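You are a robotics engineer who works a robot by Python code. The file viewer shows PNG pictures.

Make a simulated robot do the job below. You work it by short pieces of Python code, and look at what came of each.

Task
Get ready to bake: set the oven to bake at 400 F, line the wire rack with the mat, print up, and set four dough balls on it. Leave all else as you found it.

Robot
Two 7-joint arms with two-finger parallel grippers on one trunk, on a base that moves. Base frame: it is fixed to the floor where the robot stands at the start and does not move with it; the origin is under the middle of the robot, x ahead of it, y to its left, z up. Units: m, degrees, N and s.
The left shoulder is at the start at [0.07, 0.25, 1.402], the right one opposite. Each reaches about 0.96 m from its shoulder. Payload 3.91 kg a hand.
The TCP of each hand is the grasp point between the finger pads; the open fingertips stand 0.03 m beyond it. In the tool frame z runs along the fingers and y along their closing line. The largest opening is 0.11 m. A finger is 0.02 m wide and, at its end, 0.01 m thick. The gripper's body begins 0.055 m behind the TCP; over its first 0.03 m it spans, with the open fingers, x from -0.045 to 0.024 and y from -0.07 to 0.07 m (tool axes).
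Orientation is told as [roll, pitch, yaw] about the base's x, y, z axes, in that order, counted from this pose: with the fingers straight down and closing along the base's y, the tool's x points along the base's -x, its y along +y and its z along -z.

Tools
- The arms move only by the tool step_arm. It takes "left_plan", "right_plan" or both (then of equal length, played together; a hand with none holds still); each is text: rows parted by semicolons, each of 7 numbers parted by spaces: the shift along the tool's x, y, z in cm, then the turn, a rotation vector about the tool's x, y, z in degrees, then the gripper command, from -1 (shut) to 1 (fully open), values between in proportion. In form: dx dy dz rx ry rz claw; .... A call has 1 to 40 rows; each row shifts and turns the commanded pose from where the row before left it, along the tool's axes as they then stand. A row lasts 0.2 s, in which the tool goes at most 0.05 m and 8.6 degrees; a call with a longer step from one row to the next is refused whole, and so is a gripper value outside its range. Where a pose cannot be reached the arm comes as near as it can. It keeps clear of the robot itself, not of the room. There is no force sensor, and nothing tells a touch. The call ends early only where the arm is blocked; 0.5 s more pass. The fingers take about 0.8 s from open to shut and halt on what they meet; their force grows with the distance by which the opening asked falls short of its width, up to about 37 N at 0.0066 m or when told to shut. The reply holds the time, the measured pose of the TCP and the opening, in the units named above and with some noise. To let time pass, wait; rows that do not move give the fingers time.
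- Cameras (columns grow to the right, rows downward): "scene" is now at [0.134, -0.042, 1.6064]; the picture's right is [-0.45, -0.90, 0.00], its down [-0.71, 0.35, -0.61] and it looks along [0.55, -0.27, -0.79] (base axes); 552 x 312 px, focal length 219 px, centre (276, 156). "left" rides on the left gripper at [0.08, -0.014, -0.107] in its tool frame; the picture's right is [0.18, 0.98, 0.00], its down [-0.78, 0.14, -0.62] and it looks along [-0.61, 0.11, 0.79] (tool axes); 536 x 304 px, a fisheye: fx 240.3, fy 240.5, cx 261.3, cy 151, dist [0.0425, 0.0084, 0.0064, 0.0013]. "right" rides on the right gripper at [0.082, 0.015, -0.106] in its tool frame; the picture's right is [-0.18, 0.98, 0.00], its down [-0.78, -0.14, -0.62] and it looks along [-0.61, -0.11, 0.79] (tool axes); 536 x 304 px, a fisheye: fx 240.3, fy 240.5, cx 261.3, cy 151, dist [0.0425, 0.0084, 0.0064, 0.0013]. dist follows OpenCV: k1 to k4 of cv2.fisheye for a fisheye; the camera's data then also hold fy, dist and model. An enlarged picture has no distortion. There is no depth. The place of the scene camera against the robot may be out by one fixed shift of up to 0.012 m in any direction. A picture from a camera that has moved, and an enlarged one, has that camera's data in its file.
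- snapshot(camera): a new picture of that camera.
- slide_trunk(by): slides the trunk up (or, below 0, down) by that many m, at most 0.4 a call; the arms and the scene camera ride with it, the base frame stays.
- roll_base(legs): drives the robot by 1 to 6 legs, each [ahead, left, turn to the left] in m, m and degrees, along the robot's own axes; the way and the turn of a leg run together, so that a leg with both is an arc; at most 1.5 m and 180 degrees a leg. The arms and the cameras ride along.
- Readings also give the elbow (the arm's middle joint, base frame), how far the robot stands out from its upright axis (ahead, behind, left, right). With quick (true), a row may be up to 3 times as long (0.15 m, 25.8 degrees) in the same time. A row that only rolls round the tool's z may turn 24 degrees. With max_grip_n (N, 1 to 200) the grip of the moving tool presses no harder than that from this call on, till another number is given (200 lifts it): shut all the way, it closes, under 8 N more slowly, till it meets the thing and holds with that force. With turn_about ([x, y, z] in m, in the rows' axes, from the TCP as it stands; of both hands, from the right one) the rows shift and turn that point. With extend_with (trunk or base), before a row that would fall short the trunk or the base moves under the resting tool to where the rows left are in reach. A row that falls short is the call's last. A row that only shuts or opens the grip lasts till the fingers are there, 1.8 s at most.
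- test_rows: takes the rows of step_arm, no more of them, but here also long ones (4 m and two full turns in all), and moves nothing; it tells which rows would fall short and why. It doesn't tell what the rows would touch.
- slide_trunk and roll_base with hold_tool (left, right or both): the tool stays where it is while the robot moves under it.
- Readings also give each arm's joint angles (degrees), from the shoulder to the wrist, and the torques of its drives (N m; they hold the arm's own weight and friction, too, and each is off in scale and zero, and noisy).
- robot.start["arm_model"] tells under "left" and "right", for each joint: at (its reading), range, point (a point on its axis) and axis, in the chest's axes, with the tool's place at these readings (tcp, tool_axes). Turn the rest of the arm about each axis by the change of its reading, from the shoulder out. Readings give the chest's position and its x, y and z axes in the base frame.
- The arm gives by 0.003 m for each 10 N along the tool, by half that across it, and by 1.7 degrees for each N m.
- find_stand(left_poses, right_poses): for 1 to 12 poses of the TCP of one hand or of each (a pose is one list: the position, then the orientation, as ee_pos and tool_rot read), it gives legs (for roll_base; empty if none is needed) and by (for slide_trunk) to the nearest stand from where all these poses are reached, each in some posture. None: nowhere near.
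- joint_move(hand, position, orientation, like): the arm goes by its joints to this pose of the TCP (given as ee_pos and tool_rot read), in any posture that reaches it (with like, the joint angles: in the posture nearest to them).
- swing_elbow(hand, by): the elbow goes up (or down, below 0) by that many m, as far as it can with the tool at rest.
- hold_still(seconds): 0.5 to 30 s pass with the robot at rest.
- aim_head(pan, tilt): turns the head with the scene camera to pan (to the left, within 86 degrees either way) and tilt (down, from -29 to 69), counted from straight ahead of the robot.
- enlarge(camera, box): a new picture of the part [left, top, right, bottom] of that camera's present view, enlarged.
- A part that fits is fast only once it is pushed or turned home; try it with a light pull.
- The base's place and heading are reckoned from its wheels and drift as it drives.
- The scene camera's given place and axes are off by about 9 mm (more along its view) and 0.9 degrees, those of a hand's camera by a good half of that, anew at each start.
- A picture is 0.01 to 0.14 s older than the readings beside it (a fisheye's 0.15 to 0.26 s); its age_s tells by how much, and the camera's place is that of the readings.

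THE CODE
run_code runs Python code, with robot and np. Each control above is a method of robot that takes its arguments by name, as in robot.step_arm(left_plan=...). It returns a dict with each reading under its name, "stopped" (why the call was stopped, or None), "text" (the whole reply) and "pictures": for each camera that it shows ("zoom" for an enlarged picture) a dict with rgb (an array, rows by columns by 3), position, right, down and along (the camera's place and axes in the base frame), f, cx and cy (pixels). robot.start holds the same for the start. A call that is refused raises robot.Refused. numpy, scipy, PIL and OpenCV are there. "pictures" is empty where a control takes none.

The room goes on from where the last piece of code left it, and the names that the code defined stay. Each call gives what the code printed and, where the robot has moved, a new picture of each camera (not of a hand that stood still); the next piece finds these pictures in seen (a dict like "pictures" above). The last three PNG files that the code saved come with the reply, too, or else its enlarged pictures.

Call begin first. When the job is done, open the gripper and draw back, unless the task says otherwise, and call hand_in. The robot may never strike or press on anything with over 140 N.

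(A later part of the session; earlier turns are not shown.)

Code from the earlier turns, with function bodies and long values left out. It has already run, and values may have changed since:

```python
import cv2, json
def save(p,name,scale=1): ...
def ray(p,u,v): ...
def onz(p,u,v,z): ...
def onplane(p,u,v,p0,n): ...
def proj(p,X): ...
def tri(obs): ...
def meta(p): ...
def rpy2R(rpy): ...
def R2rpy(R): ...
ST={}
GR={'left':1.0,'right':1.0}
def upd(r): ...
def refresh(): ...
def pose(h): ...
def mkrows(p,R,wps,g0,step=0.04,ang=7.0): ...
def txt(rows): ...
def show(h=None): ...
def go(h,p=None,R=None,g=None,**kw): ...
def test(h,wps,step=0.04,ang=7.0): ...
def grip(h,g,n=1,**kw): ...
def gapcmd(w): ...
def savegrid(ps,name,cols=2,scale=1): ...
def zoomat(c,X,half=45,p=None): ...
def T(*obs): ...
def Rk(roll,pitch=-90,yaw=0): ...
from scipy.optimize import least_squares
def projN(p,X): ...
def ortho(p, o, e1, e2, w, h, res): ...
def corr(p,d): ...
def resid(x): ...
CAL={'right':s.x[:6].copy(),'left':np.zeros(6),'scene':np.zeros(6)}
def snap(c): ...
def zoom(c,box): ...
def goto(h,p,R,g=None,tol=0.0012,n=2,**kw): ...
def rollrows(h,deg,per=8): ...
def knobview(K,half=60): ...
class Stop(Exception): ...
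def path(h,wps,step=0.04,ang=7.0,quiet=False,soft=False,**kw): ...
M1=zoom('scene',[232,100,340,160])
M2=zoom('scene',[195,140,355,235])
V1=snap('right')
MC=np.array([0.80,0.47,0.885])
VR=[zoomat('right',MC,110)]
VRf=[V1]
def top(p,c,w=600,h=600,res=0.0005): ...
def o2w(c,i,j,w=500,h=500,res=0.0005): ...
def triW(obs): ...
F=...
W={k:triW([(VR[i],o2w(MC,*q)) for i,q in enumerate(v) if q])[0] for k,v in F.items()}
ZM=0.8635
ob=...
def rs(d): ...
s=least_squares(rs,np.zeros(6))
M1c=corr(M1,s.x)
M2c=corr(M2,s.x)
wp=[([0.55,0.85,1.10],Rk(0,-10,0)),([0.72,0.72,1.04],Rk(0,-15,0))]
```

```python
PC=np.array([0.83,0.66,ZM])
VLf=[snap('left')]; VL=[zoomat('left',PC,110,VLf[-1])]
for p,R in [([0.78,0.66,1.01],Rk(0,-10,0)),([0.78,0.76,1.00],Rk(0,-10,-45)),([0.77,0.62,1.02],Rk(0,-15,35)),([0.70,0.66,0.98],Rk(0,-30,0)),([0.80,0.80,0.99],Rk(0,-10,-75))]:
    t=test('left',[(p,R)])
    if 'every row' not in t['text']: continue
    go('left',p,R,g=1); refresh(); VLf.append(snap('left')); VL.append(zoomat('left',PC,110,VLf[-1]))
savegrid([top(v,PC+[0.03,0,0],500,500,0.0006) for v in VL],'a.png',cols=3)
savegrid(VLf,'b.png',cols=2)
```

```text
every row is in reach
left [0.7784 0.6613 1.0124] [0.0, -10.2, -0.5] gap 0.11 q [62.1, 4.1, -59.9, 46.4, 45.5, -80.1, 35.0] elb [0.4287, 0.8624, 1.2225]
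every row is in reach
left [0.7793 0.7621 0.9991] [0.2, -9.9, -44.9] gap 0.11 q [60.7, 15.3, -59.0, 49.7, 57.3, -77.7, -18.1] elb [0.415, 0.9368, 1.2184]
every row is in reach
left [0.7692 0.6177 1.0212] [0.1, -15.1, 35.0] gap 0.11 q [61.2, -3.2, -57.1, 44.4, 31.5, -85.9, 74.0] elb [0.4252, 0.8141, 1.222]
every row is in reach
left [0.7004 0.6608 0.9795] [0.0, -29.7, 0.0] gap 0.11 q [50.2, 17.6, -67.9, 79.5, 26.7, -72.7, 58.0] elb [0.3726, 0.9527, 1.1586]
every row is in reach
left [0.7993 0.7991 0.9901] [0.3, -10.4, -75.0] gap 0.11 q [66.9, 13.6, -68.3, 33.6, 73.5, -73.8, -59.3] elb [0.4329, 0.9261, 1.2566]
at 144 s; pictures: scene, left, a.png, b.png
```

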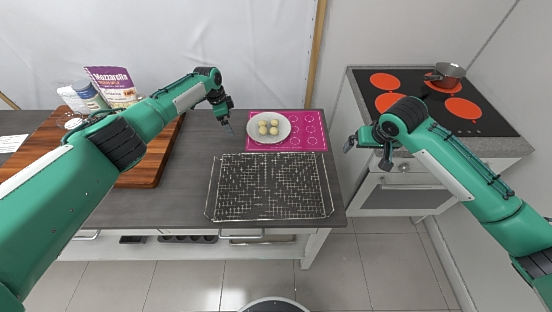

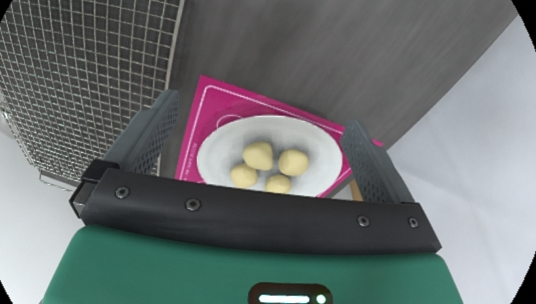

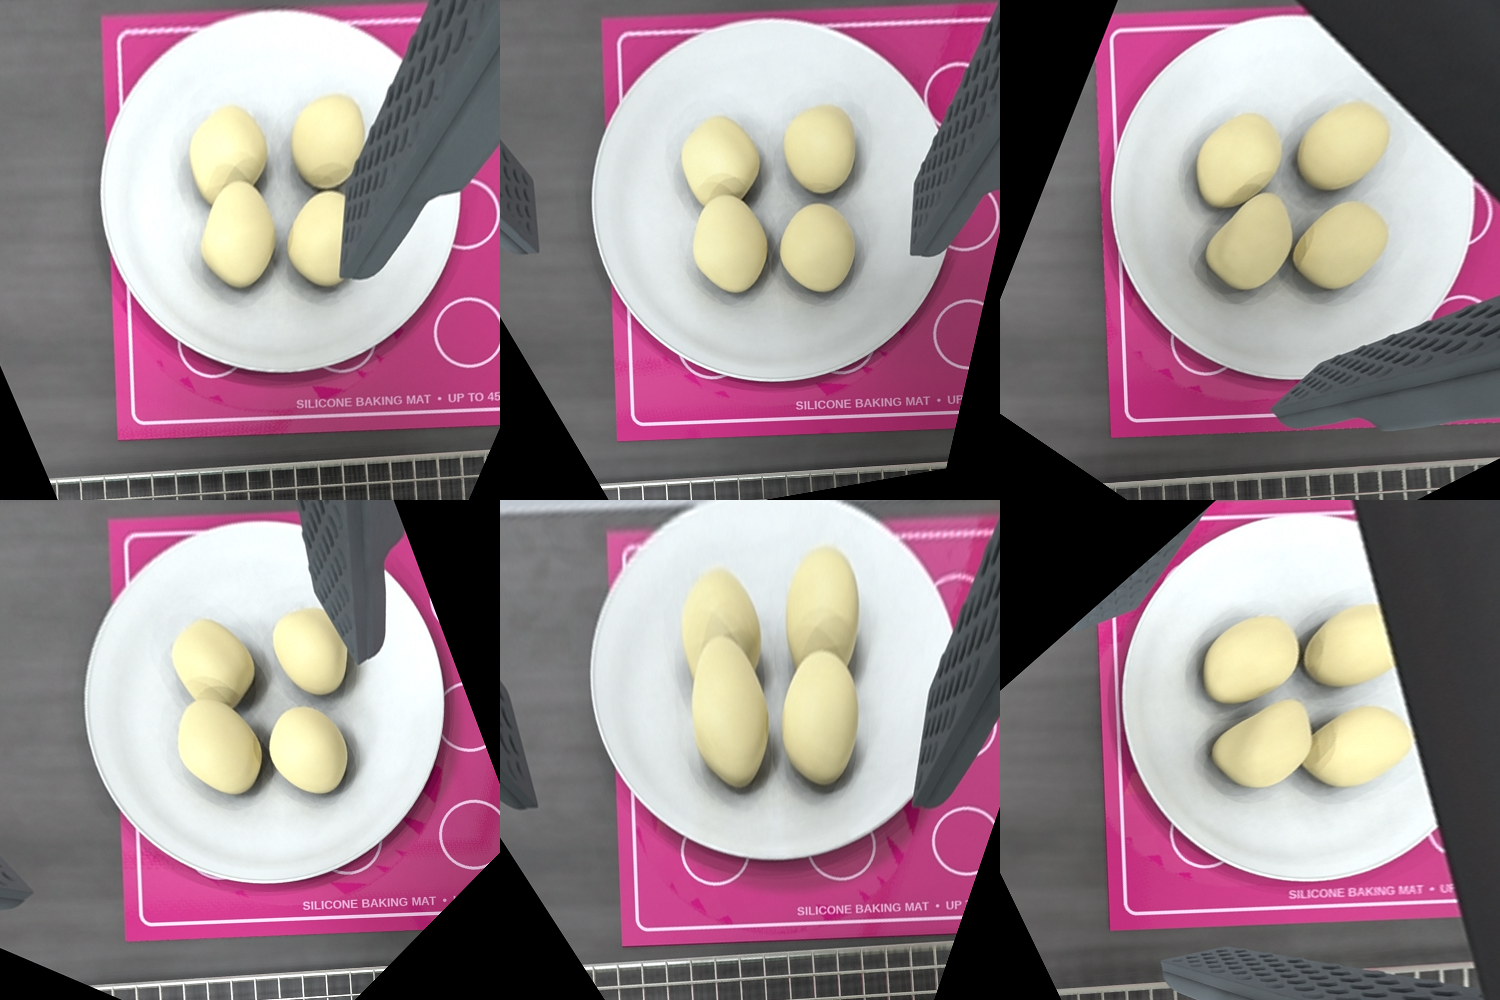

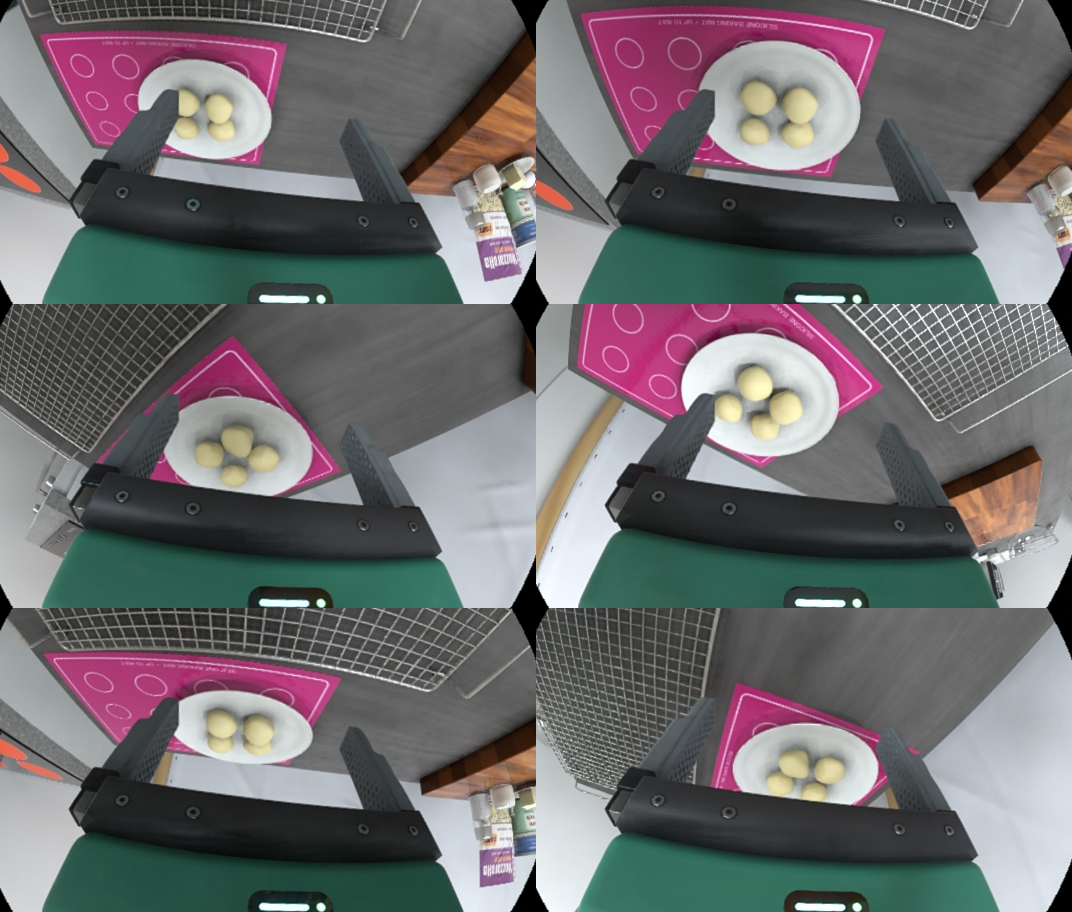

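```python
c0=PC+[0.03,0,0]
FL_={'FL':[(118,440),(117,441),(112,437),(126,441),(122.5,446),(110,431)],
'BL':[(102,17),(101.5,19),None,(108.5,19),(107,32),None],
'S':[(296.5,405),(295.5,405.5),None,(302.5,405.5),(297.5,411.5),(289,395)],
'r12':[(468,333),(467.5,334),None,(474,334),(466,340.5),None]}
nm=list(FL_); ob=[]
for k,v in FL_.items():
    for i,q in enumerate(v):
        if q: ob.append((i,nm.index(k),proj(VL[i],o2w(c0,*q,res=0.0006))))
def rs(x):
    d=x[:6];P=x[6:].reshape(-1,3);out=[];vs=[corr(v,d) for v in VL]
    for i,k,uv in ob:
        o,dd=ray(vs[i],*uv);e=P[k]-o;out+=list((e-dd*(e@dd))/0.0008)
    out+=list((P[:,2]-ZM)/0.002)+list((P[3]-W['ring12'])/0.002)
    return np.r_[out,d[:3]/0.004,d[3:]/0.01]
x0=np.r_[np.zeros(6),np.concatenate([o2w(c0,*FL_[k][0],res=0.0006) for k in nm])]
s=least_squares(rs,x0); print(s.x[:3],np.degrees(s.x[3:6]),s.x[6:].reshape(-1,3),np.sqrt(np.mean(s.fun**2)))
dL=s.x[:6].copy(); CAL['left']=dL
# rim points in ortho pictures
rim={0:[(101,192),(281,10),(281,373),(459,205)],1:[(92,200),(270,19),(272,381)],2:[(111,197),(290,15),(474,195)],3:[(85,202),(265,21),(265,383),(444,202)],4:[(90,175),(272,360)],5:[(122,197),(302,15),(295,379)]}
rays=[ray(corr(VL[i],dL),*proj(VL[i],o2w(c0,*q,res=0.0006))) for i,v in rim.items() for q in v]
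def rs(x): return [np.linalg.norm((o+d*(x[2]-o[2])/d[2])[:2]-x[:2])-x[3] for o,d in rays]
s=least_squares(rs,[0.88,0.65,0.885,0.1]); print(s.x,np.round(s.fun,4)); PL0=s.x.copy()
VLc=[corr(v,dL) for v in VL]
balls={'FL':[(238,234),(230,244),(249,241),(220,247),(230,212),(262,243)],'FR':[None,(318,248),(341,245),(309,250),(320,218),(359,246)],'BL':[(228,155),(220,162),(239,160),(213,165),None,(252,159)],'BR':[(328,141),(320,149),(344,145),(310,151),None,None]}
for k,v in balls.items():
    print(k,tri([(VLc[i],*proj(VL[i],o2w(c0,*q,res=0.0006))) for i,q in enumerate(v) if q])[0])
```

```text
[-0.0028  0.004   0.0029] [ 0.035  -0.017   0.4063] [[0.7511 0.7383 0.8632]
 [1.0062 0.747  0.8629]
 [0.772  0.6307 0.8629]
 [0.8145 0.5272 0.8626]] 0.49359245518553146
[0.8794 0.6442 0.8824 0.1003] [-0.0002  0.0018  0.     -0.0004  0.0005 -0.0002  0.0003 -0.0004 -0.0002
 -0.0004  0.0002 -0.0009  0.0007 -0.0011 -0.0009  0.0017 -0.0011  0.0014
 -0.0008]
FL [0.854  0.6683 0.8841]
FR [0.8505 0.6193 0.8851]
BL [0.8999 0.6733 0.883 ]
BR [0.9042 0.6184 0.8855]
at 144 s; pictures: none, as the robot has not moved
```

```python
Bq=snap('scene')
for z in (0.2,0.3,0.4): print('base front',onz(Bq,272,298,z))
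print('shelf',onz(Bq,250,259,0.2),'drawer handle',onz(Bq,240,237,0.78))
print('board corners',onz(Bq,186,107,0.90),onz(Bq,155,185,0.90),'shaker',onz(Bq,150,113,0.90),onz(Bq,142,123,0.90))
go('left',[0.62,0.80,1.16],Rk(0,-10,-40))
go('right',[0.58,0.40,1.16],Rk(0,-10,0))
r=upd(robot.roll_base(legs=[[0.09,0,0]])); print(r['stopped'],ST['robot x, y, heading'])
r=upd(robot.slide_trunk(by=-0.11)); print(r['stopped']); show()
B2=snap('scene'); save(B2,'a.png',2)
```

```text
base front [0.2726 0.622  0.2   ]
base front [0.2646 0.6202 0.3   ]
base front [0.2566 0.6185 0.4   ]
shelf [0.4639 0.7592 0.2   ] drawer handle [0.4123 0.7363 0.78  ]
board corners [0.9898 1.0567 0.9   ] [0.5545 1.0506 0.9   ] shaker [0.9425 1.2159 0.9   ] [0.8744 1.2269 0.9   ]
left [0.6215 0.8008 1.1607] [0.4, -9.9, -40.3] gap 0.11 q [66.3, 41.9, -65.4, 100.6, 71.5, -91.3, 12.6] elb [0.3553, 1.103, 1.2837]
right [0.581  0.4016 1.1588] [-0.1, -10.2, -0.1] gap 0.11 q [49.7, 35.0, -45.5, 110.0, 54.0, -109.7, 52.6] elb [0.3382, 0.1308, 1.1975]
None [0.0922, 0.5997, 0.2]
None
left [0.7106 0.8037 1.0521] [0.4, -10.0, -40.3] gap 0.11 q [66.2, 41.9, -65.2, 100.7, 71.5, -91.4, 12.6] elb [0.4477, 1.1048, 1.176]
right [0.6717 0.4037 1.0494] [-0.1, -9.9, -0.2] gap 0.11 q [49.7, 34.8, -45.4, 109.7, 54.0, -110.0, 52.5] elb [0.4301, 0.1324, 1.0854]
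at 152 s; pictures: scene, right, left, a.png
```

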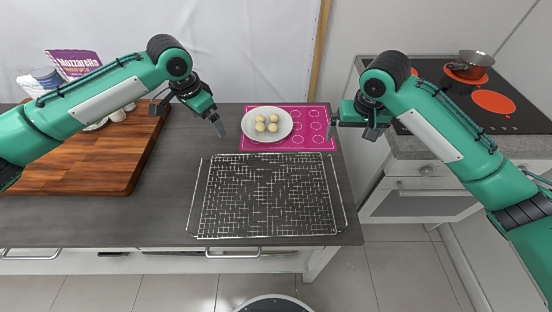

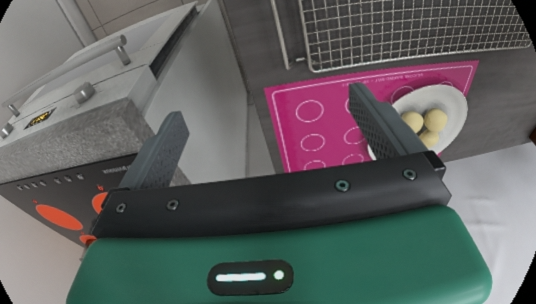

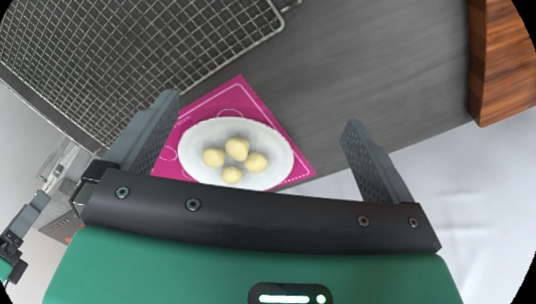

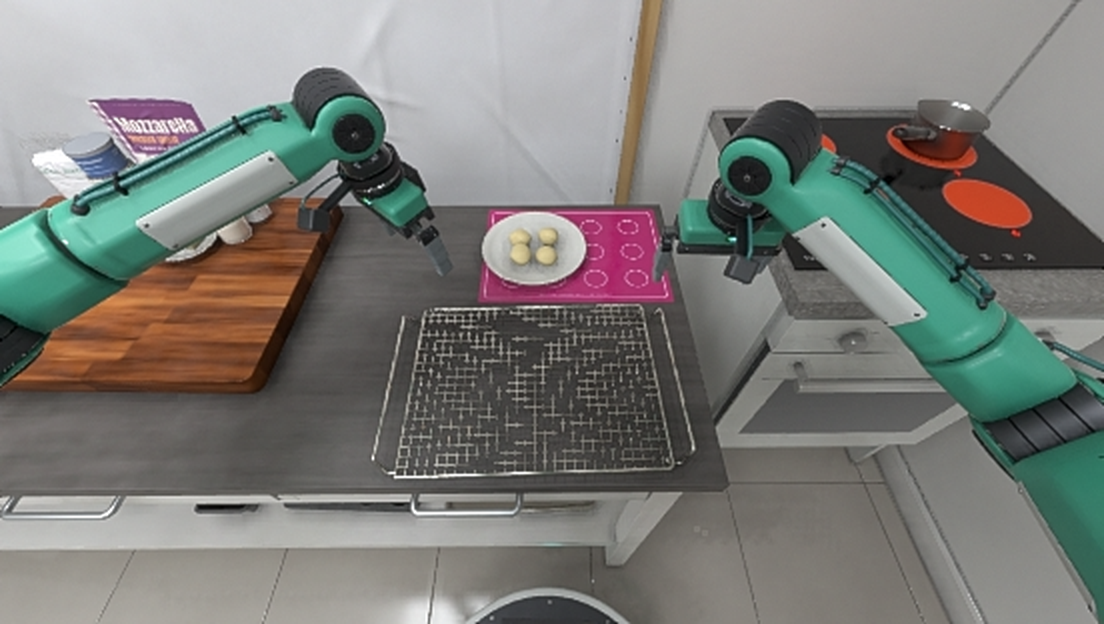

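```python
r=upd(robot.roll_base(legs=[[0.06,0,0]])); print(r['stopped'],ST['robot x, y, heading']); show(); refresh()
c1=np.array([0.87,0.62,ZM])
a=snap('left'); b=snap('right'); 
za=zoomat('left',[0.85,0.68,ZM],110,a); zb=zoomat('right',[0.85,0.48,ZM],110,b)
zs=zoomat('scene',[0.85,0.58,ZM],70)
def grid(im,c,res,step=0.05,col=(0,255,255)):
    im=im.copy(); h,w=im.shape[:2]
    for x in np.arange(np.ceil((c[0]-h/2*res)/step),np.floor((c[0]+h/2*res)/step)+1)*step:
        j=int(round(h/2-(x-c[0])/res)); cv2.line(im,(0,j),(12,j),col,1); cv2.putText(im,'%.2f'%x,(14,j+4),0,0.4,col,1)
        for y in np.arange(np.ceil((c[1]-w/2*res)/step),np.floor((c[1]+w/2*res)/step)+1)*step:
            i=int(round(w/2-(y-c[1])/res)); cv2.drawMarker(im,(i,j),col,cv2.MARKER_CROSS,5,1)
    for y in np.arange(np.ceil((c[1]-w/2*res)/step),np.floor((c[1]+w/2*res)/step)+1)*step:
        i=int(round(w/2-(y-c[1])/res)); cv2.putText(im,'%.2f'%y,(i-14,12),0,0.4,col,1)
    return im
def topg(p,c,w=600,h=500,res=0.001,step=0.05): return grid(top(p,c,w,h,res),c,res,step)
savegrid([topg(v,c1,700,500,0.0008) for v in (za,zb,zs)],'a.png',cols=2)
```

```text
None [0.1506, 0.5952, 0.3]
left [0.771  0.8047 1.0515] [0.4, -10.0, -40.3] gap 0.11 q [66.2, 41.9, -65.2, 100.7, 71.5, -91.4, 12.6] elb [0.5104, 1.1051, 1.1757]
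right [0.7322 0.4027 1.0489] [-0.1, -10.0, -0.1] gap 0.11 q [49.7, 34.8, -45.4, 109.7, 54.0, -109.9, 52.5] elb [0.4906, 0.1353, 1.0876]
at 154 s; pictures: scene, right, left, a.png
```

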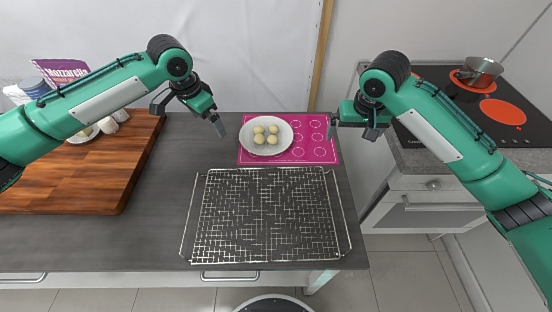

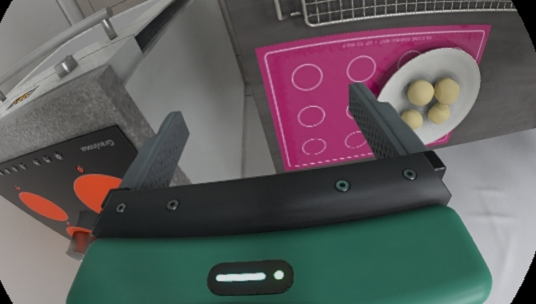

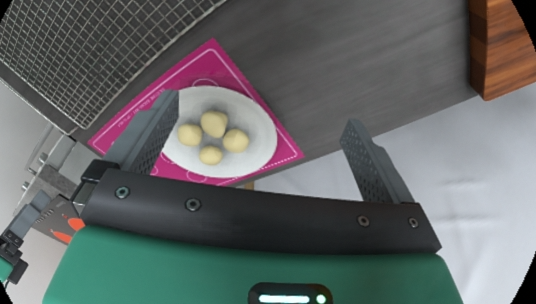

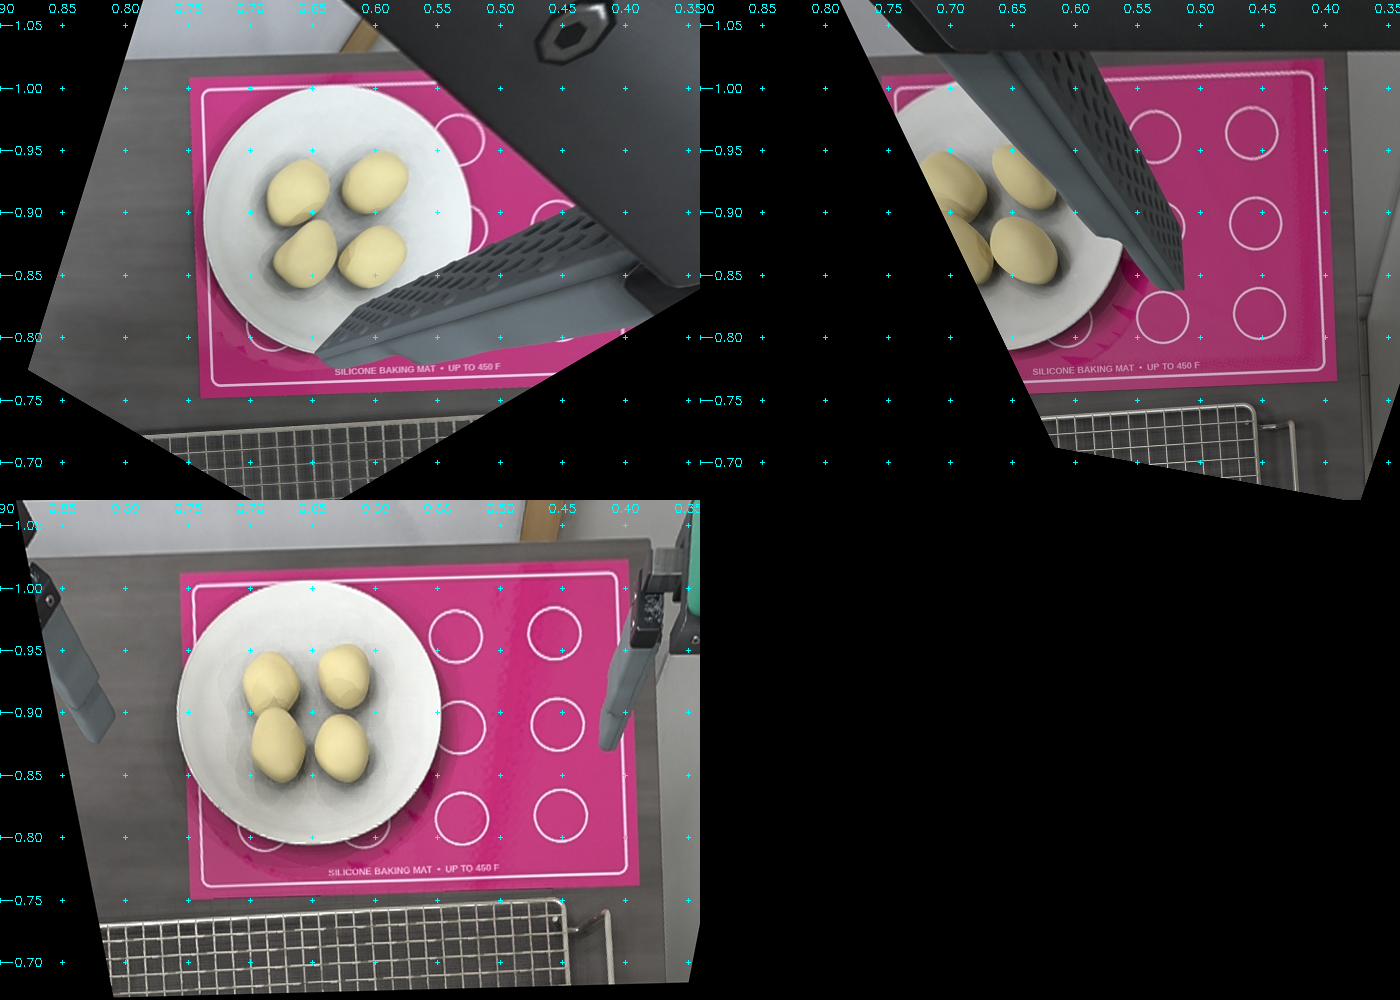

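```python
def tips(h):
    P,R=pose(h); g=ST[h+'_finger_gap']
    return np.array([P+R@np.array([sx*0.01,sy*(g/2+t),0.03]) for sy in(-1,1) for sx in(-1,1) for t in(0,0.008)])
def tcp_for_tip(T,R): return np.array(T)-R@np.array([0,0,0.03])
def rel(h,d,n=None,soft=False,**kw):
    P,R=pose(h); d=np.array(d,float); n=n or max(1,int(np.ceil(np.linalg.norm(d)/0.02)))
    r=upd(robot.step_arm(**{h+'_plan':txt([list(R.T@d/n*100)+[0,0,0,GR[h]]]*n)},**kw))
    if r['stopped']:
        print('STOPPED',r['stopped']); show(h)
        if not soft: raise Stop(r['stopped'])
    return r
Rpin=Rk(0,-20,92)
wp=[([0.80,0.40,1.02],Rk(0,-15,50),gapcmd(0.05)),(tcp_for_tip([0.875,0.413,0.92],Rpin),Rpin)]
test('right',wp+[(tcp_for_tip([0.875,0.413,0.865],Rpin),Rpin)])
Rpush=Rk(0,-10,-90)
test('left',[([0.80,0.70,1.02],Rk(0,-10,-70)),(tcp_for_tip([0.88,0.535,0.95],Rpush),Rpush),(tcp_for_tip([0.88,0.535,0.87],Rpush),Rpush),(tcp_for_tip([0.88,0.77,0.87],Rpush),Rpush)])
```

```text
every row is in reach
every row is in reach
at 154 s; pictures: scene
```

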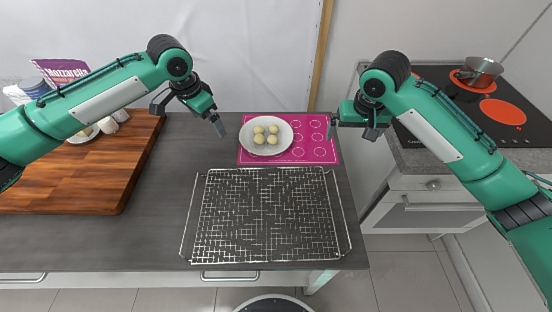

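```python
path('right',wp); refresh(); print(ST['stands out'])
save(snap('scene'),'a.png',2)
```

```text
right [0.8732 0.4025 0.9479] [-0.2, -20.1, 92.1] gap 0.0499 q [57.7, 28.0, -53.7, 66.6, 74.2, -85.6, -63.8] elb [0.54, 0.1758, 1.1117]
[0.777, 0.29, 0.587, 0.51]
at 158 s; pictures: scene, right, a.png
```

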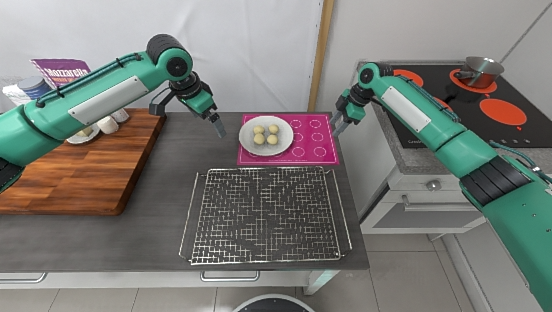

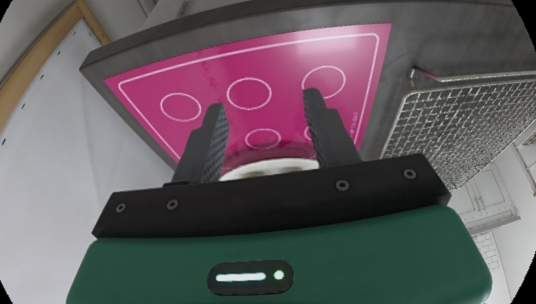

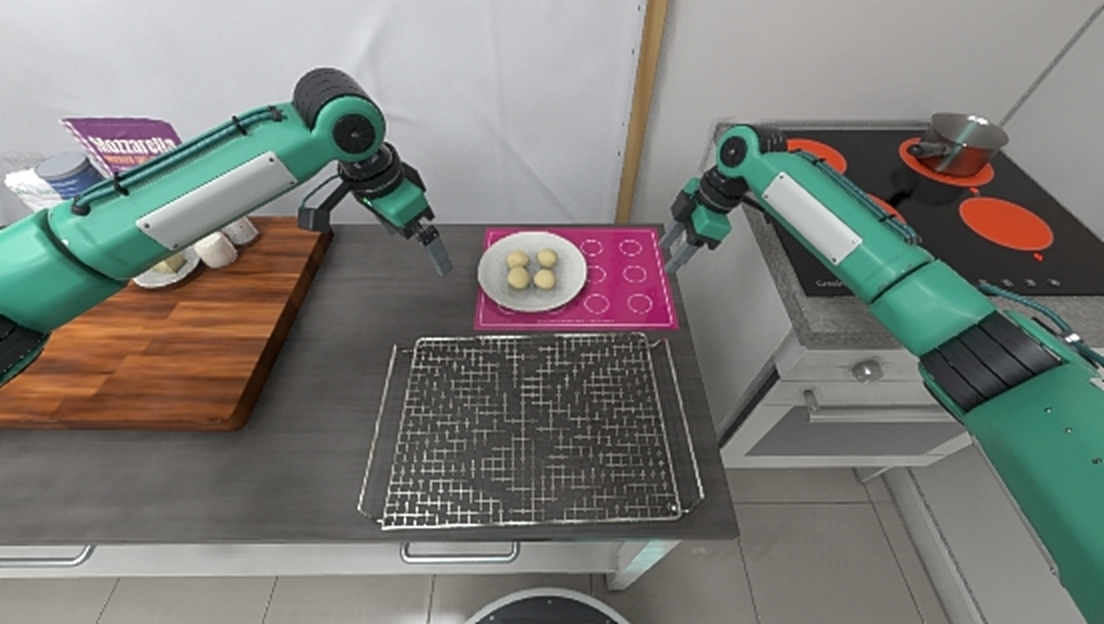

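```python
path('left',[([0.82,0.70,1.03],Rk(0,-10,-70),gapcmd(0.06)),(tcp_for_tip([0.88,0.535,0.95],Rpush),Rpush)])
goto('right',tcp_for_tip([0.875,0.415,0.875],Rpin),Rpin,step=0.02)
def touch(h,n,dz=0.0015,thr=None):
    z0=pose(h)[0][2]; t0=np.array(ST[h+'_joint torques'])
    for i in range(1,n+1):
        rel(h,[0,0,-dz]); z=pose(h)[0][2]
        print(i,'lag %.4f'%(z-(z0-i*dz)),'tipz %.4f'%tips(h)[:,2].min(),np.round(np.array(ST[h+'_joint torques'])-t0,1))
        if thr and z-(z0-i*dz)>thr: break
touch('right',8,thr=0.003)
```

```text
left [0.881  0.539  0.9777] [0.0, -9.8, -90.2] gap 0.0596 q [72.3, -1.0, -73.0, 47.8, 72.2, -83.1, -44.9] elb [0.6056, 0.8249, 1.1764]
right [0.8757 0.4046 0.9041] [0.6, -20.2, 92.2] gap 0.0499 q [55.6, 25.9, -54.3, 61.9, 73.0, -82.6, -67.2] elb [0.5349, 0.1928, 1.094]
1 lag 0.0001 tipz 0.8708 [-0.3 -0.8 -0.3  0.1 -0.1  0.   0. ]
2 lag -0.0005 tipz 0.8687 [ 0.2 -0.7 -0.5 -0.2 -0.1 -0.  -0. ]
3 lag -0.0002 tipz 0.8675 [-0.1 -0.9 -0.4 -0.  -0.1  0.1 -0. ]
4 lag 0.0010 tipz 0.8672 [-0.5 -0.9 -0.4 -0.  -0.   0.  -0. ]
5 lag 0.0002 tipz 0.8649 [-0.3 -1.  -0.5 -0.1 -0.1  0.  -0. ]
6 lag 0.0001 tipz 0.8633 [-0.4 -1.  -0.3  0.  -0.1  0.  -0. ]
7 lag -0.0003 tipz 0.8614 [-0.  -0.8 -0.4  0.1 -0.   0.   0. ]
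8 lag 0.0017 tipz 0.8619 [-1.4 -0.6 -0.5 -0.5 -0.2 -0.   0. ]
at 167 s; pictures: scene, right, left
```

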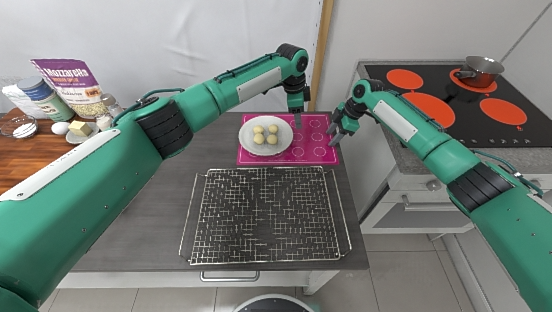

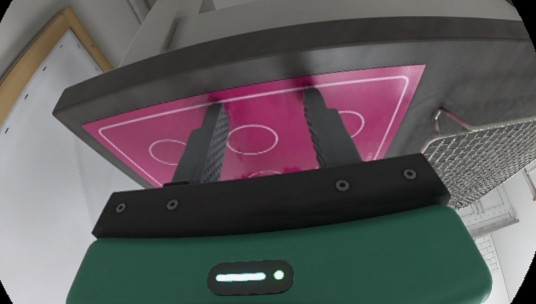

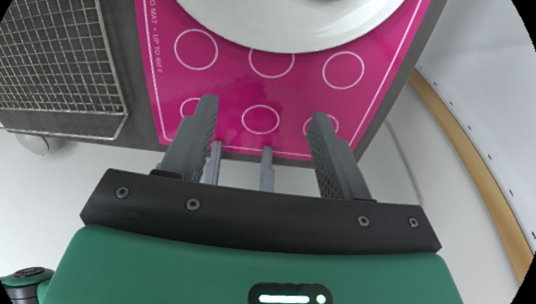

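```python
touch('right',2)
goto('left',tcp_for_tip([0.88,0.528,0.90],Rpush),Rpush,step=0.02)
goto('left',tcp_for_tip([0.88,0.528,0.871],Rpush),Rpush,step=0.01)
print(tips('left')[:,2].min(), ST['left_joint torques'],ST['right_joint torques'])
rel('left',[0,0.04,0],n=8); show(); print(ST['left_joint torques'],ST['right_joint torques'])
save(zoom('scene',[215,100,355,180]),'a.png',2)
```

```text
1 lag 0.0014 tipz 0.8619 [-1.7 -0.1 -0.7 -0.4 -0.2  0.1  0. ]
2 lag 0.0028 tipz 0.8619 [-4.1 -0.5 -1.9 -0.8 -0.2 -0.1  0. ]
left [0.8791 0.5327 0.9293] [-0.2, -10.1, -90.0] gap 0.0596 q [69.6, -3.4, -75.0, 42.4, 71.9, -78.5, -47.3] elb [0.5981, 0.811, 1.1565]
left [0.8772 0.5321 0.9011] [0.2, -10.0, -89.5] gap 0.0596 q [67.6, -4.5, -75.2, 39.9, 70.5, -75.9, -48.1] elb [0.5912, 0.8011, 1.1451]
0.8696895235687376 [41.85, -2.78, 3.72, 5.55, -0.02, -0.08, 0.01] [18.27, 2.64, 3.47, 2.2, -0.11, 0.0, -0.04]
left [0.8778 0.5727 0.901 ] [0.2, -10.0, -89.6] gap 0.0596 q [66.5, 1.7, -74.4, 46.9, 70.2, -77.1, -47.8] elb [0.5915, 0.8432, 1.1357]
right [0.8761 0.4035 0.8936] [0.2, -20.2, 92.3] gap 0.0496 q [55.0, 25.5, -54.3, 60.6, 72.6, -81.4, -68.3] elb [0.536, 0.1938, 1.0921]
[41.43, -2.33, 4.65, 5.29, -0.06, -0.25, -0.03] [18.3, 3.12, 3.46, 2.63, -0.09, -0.02, 0.02]
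at 175 s; pictures: scene, left, a.png
```

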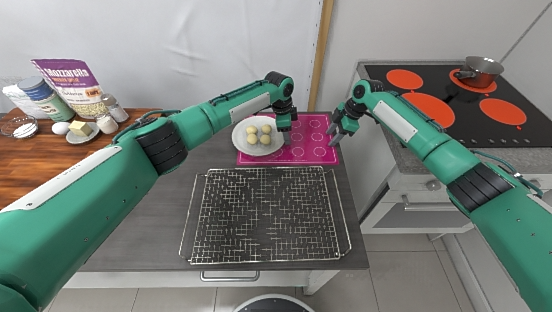

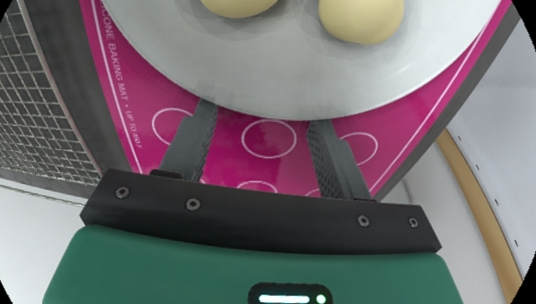

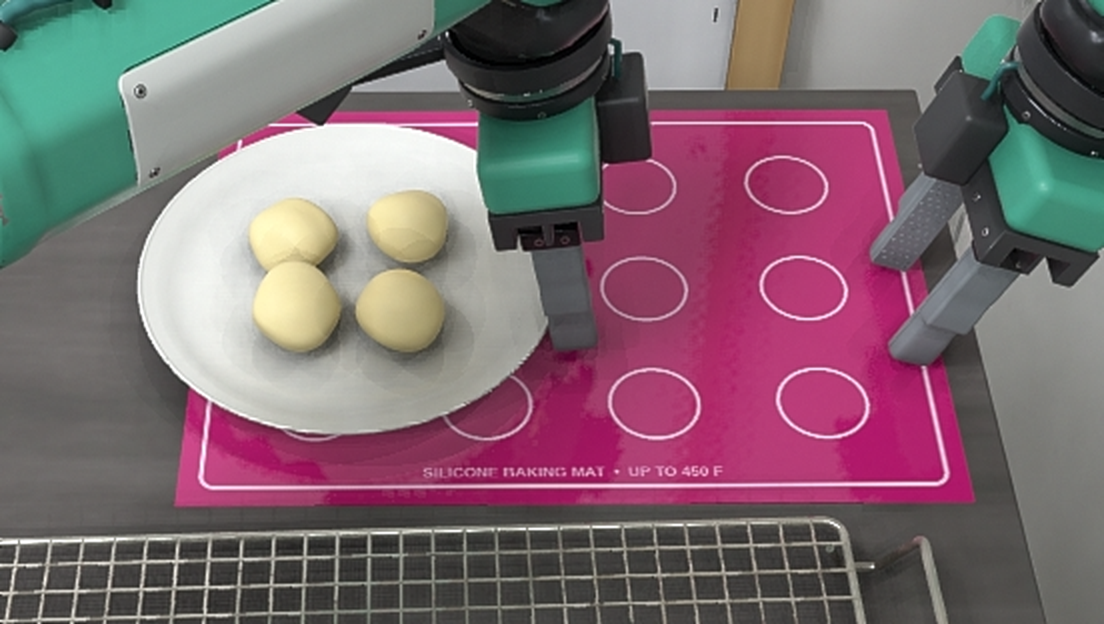

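```python
rel('left',[0,0.09,0],n=16); show('left'); print(ST['left_joint torques'])
a=zoom('scene',[170,100,350,200])
rel('left',[0,0.095,0],n=16); show('left'); print(ST['left_joint torques'])
rel('left',[0,-0.01,0]); rel('left',[0,0,0.08],n=4)
b=zoom('scene',[170,100,350,200])
savegrid([a,b],'a.png',cols=1,scale=1.5)
```

```text
left [0.8776 0.6616 0.8999] [0.2, -10.0, -89.6] gap 0.0596 q [65.1, 12.7, -73.7, 56.0, 71.7, -77.9, -50.0] elb [0.5841, 0.9203, 1.1345]
[41.29, -1.32, 5.32, 5.28, 0.07, 0.0, 0.04]
left [0.8769 0.7534 0.9017] [0.2, -10.1, -89.6] gap 0.0596 q [64.0, 22.5, -72.4, 61.1, 73.8, -78.2, -55.1] elb [0.5652, 0.9886, 1.1358]
[38.53, 2.4, 5.55, 4.0, -0.24, -0.2, -0.05]
at 185 s; pictures: scene, left, a.png
```

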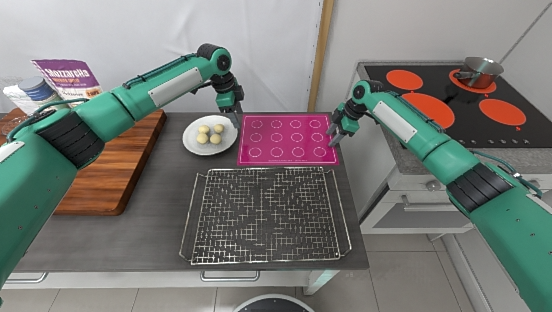

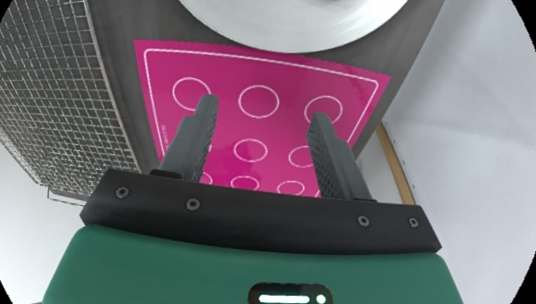

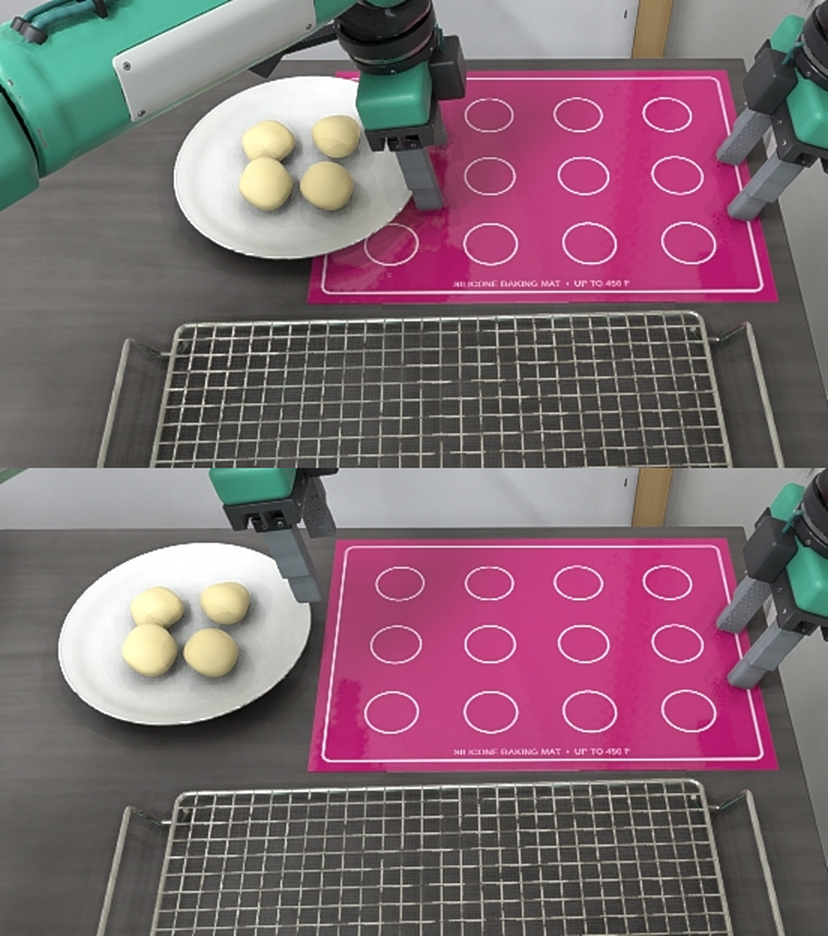

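```python
a=zoom('right',[300,40,450,130]); save(a,'a.png',2)
rel('right',[0,0,0.06],n=4)
b=zoom('scene',[235,150,295,180]); save(b,'b.png',2)
go('left',[0.72,0.88,1.08],Rk(0,-10,-50))
```

```text
left [0.7199 0.8807 1.0855] [-0.2, -9.9, -50.3] gap 0.0596 q [66.8, 55.7, -63.0, 109.9, 80.4, -91.2, -0.5] elb [0.4455, 1.1683, 1.2074]
at 189 s; pictures: scene, right, left, a.png, b.png
```

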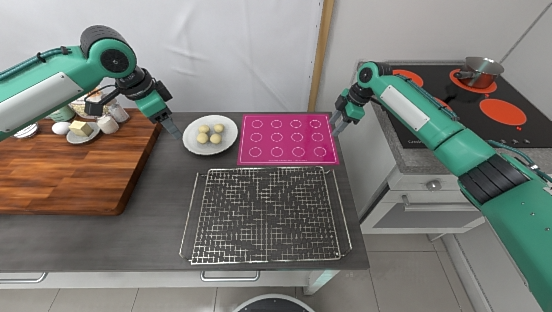

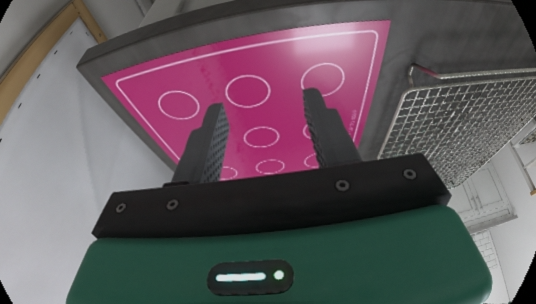

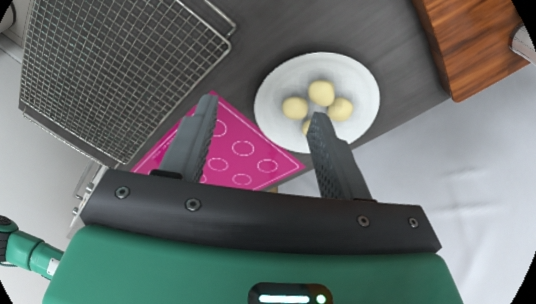

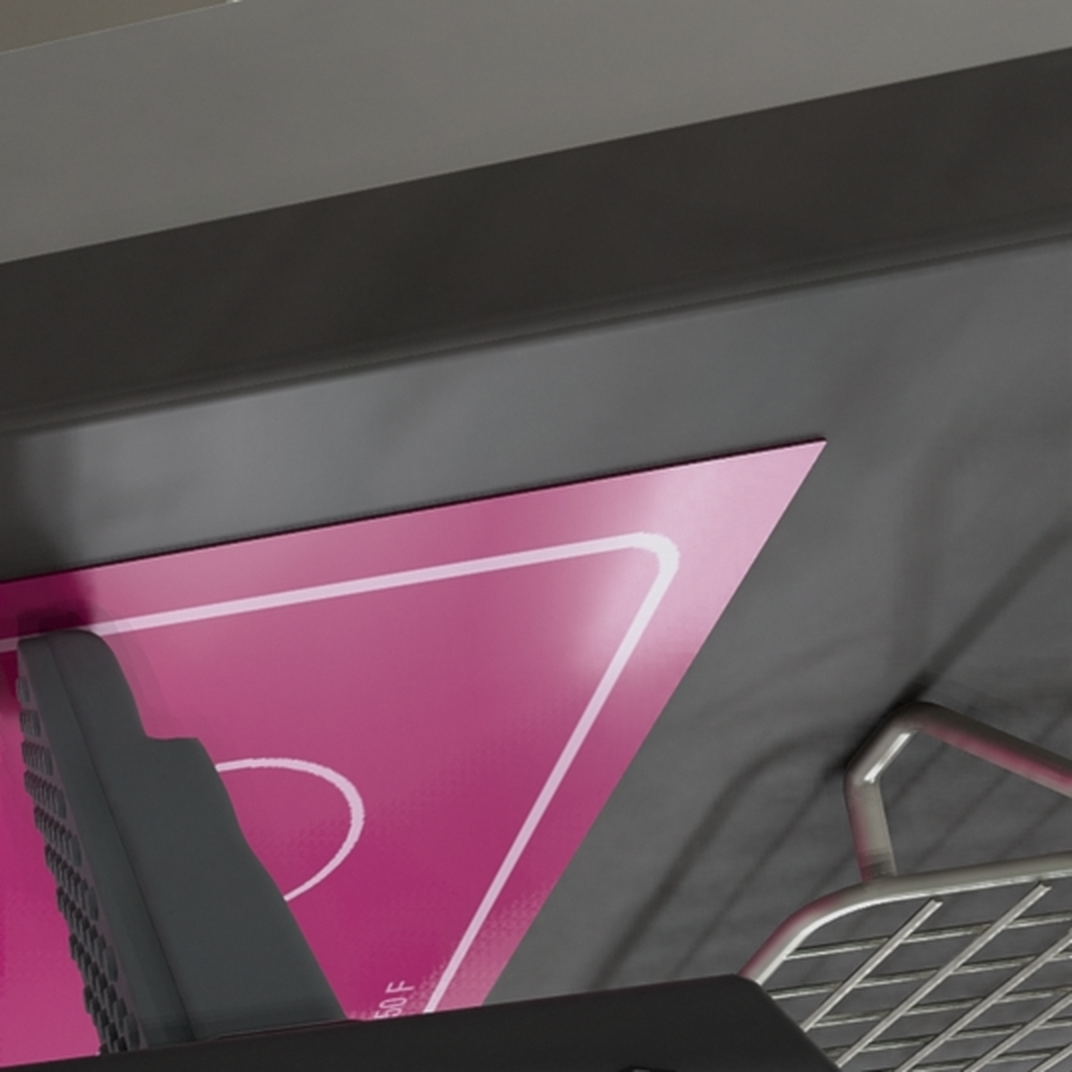

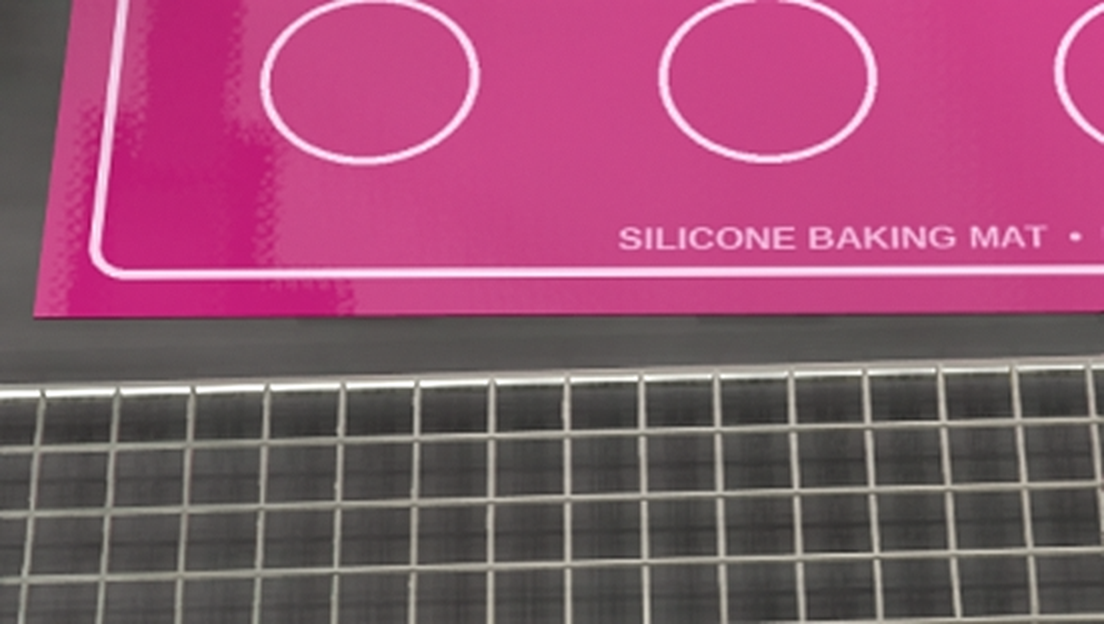

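```python
Rp=Rk(0,0,92)
wp=[([0.82,0.50,0.97],Rk(0,-5,92),gapcmd(0.07)),([0.806,0.565,0.93],Rp)]
test('right',wp); path('right',wp)
goto('right',[0.806,0.565,0.897],Rp,step=0.01)
touch('right',7,dz=0.001,thr=0.002)
print(tips('right')[[0,4]])
save(zoom('scene',[225,105,355,178]),'a.png',2)
```

```text
every row is in reach
right [0.8063 0.5663 0.9293] [0.0, 0.6, 91.7] gap 0.07 q [60.0, 13.3, -67.7, 74.4, 57.4, -94.9, -37.7] elb [0.5682, 0.2757, 1.103]
right [0.805  0.5645 0.8973] [0.1, -0.2, 92.4] gap 0.07 q [57.9, 12.9, -68.3, 71.6, 56.3, -91.5, -40.0] elb [0.5641, 0.2802, 1.0896]
1 lag 0.0009 tipz 0.8671 [-0.1  0.5  0.2  0.1  0.1 -0.  -0. ]
2 lag 0.0008 tipz 0.8660 [ 0.1 -0.2 -0.1 -0.2  0.   0.  -0. ]
3 lag -0.0010 tipz 0.8632 [ 0.   0.5  0.1  0.3  0.1 -0.1  0. ]
4 lag -0.0003 tipz 0.8629 [ 0.  -0.6  0.  -0.1  0.1  0.  -0.1]
5 lag -0.0001 tipz 0.8621 [ 0.2 -0.3  0.   0.2  0.   0.  -0. ]
6 lag 0.0002 tipz 0.8614 [-0.2  0.9 -0.2  0.1  0.1 -0.1 -0. ]
7 lag 0.0011 tipz 0.8614 [-1.3 -0.7 -1.1 -0.5  0.2  0.1 -0.1]
[[0.8411 0.5783 0.8614]
 [0.7712 0.5753 0.8614]]
at 196 s; pictures: scene, right, a.png
```

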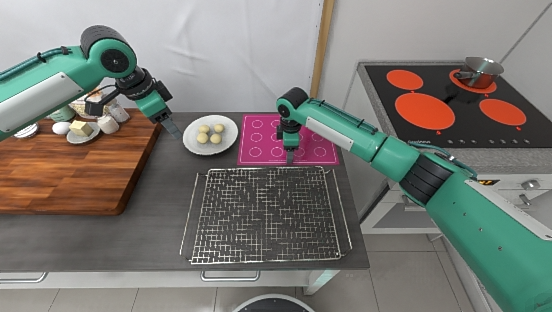

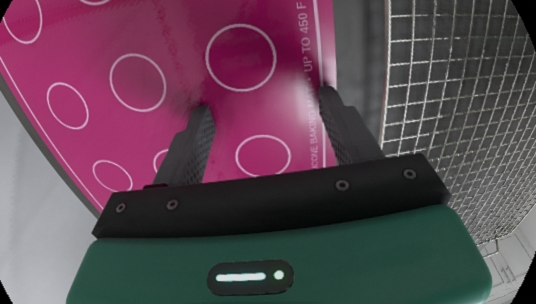

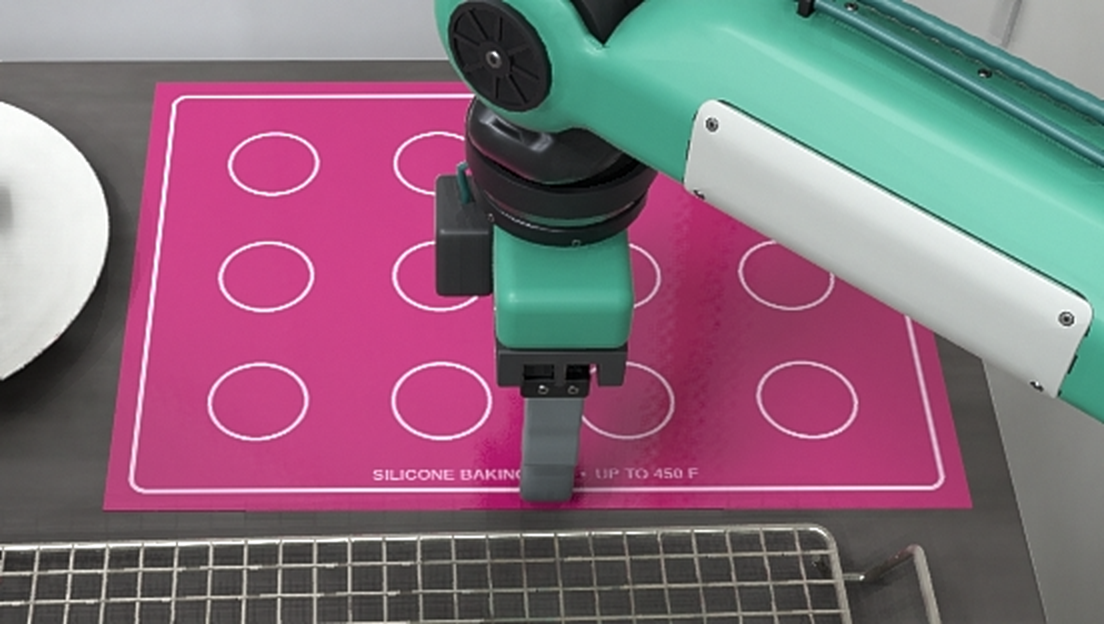

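```python
touch('right',1,dz=0.0015)
def gripramp(h,w,n,**kw):
    g0=GR[h]; g1=gapcmd(w) if w>0 else -1
    rows=[[0]*6+[g0+(g1-g0)*(i+1)/n] for i in range(n)]; GR[h]=g1
    r=upd(robot.step_arm(**{h+'_plan':txt(rows)},**kw)); print('gap',ST[h+'_finger_gap'],r['stopped'],ST[h+'_ee_pos'],ST[h+'_joint torques']); return r
gripramp('right',0.045,5,max_grip_n=200)
save(zoom('scene',[225,105,355,178]),'a.png',2)
```

```text
1 lag 0.0014 tipz 0.8613 [-1.9  1.6 -0.2 -0.5 -0.2  0.2 -0. ]
gap 0.0431 None [0.8071, 0.5669, 0.8913] [19.68, -1.36, 4.86, 2.48, -0.09, 0.13, -0.02]
at 199 s; pictures: scene, right, a.png
```

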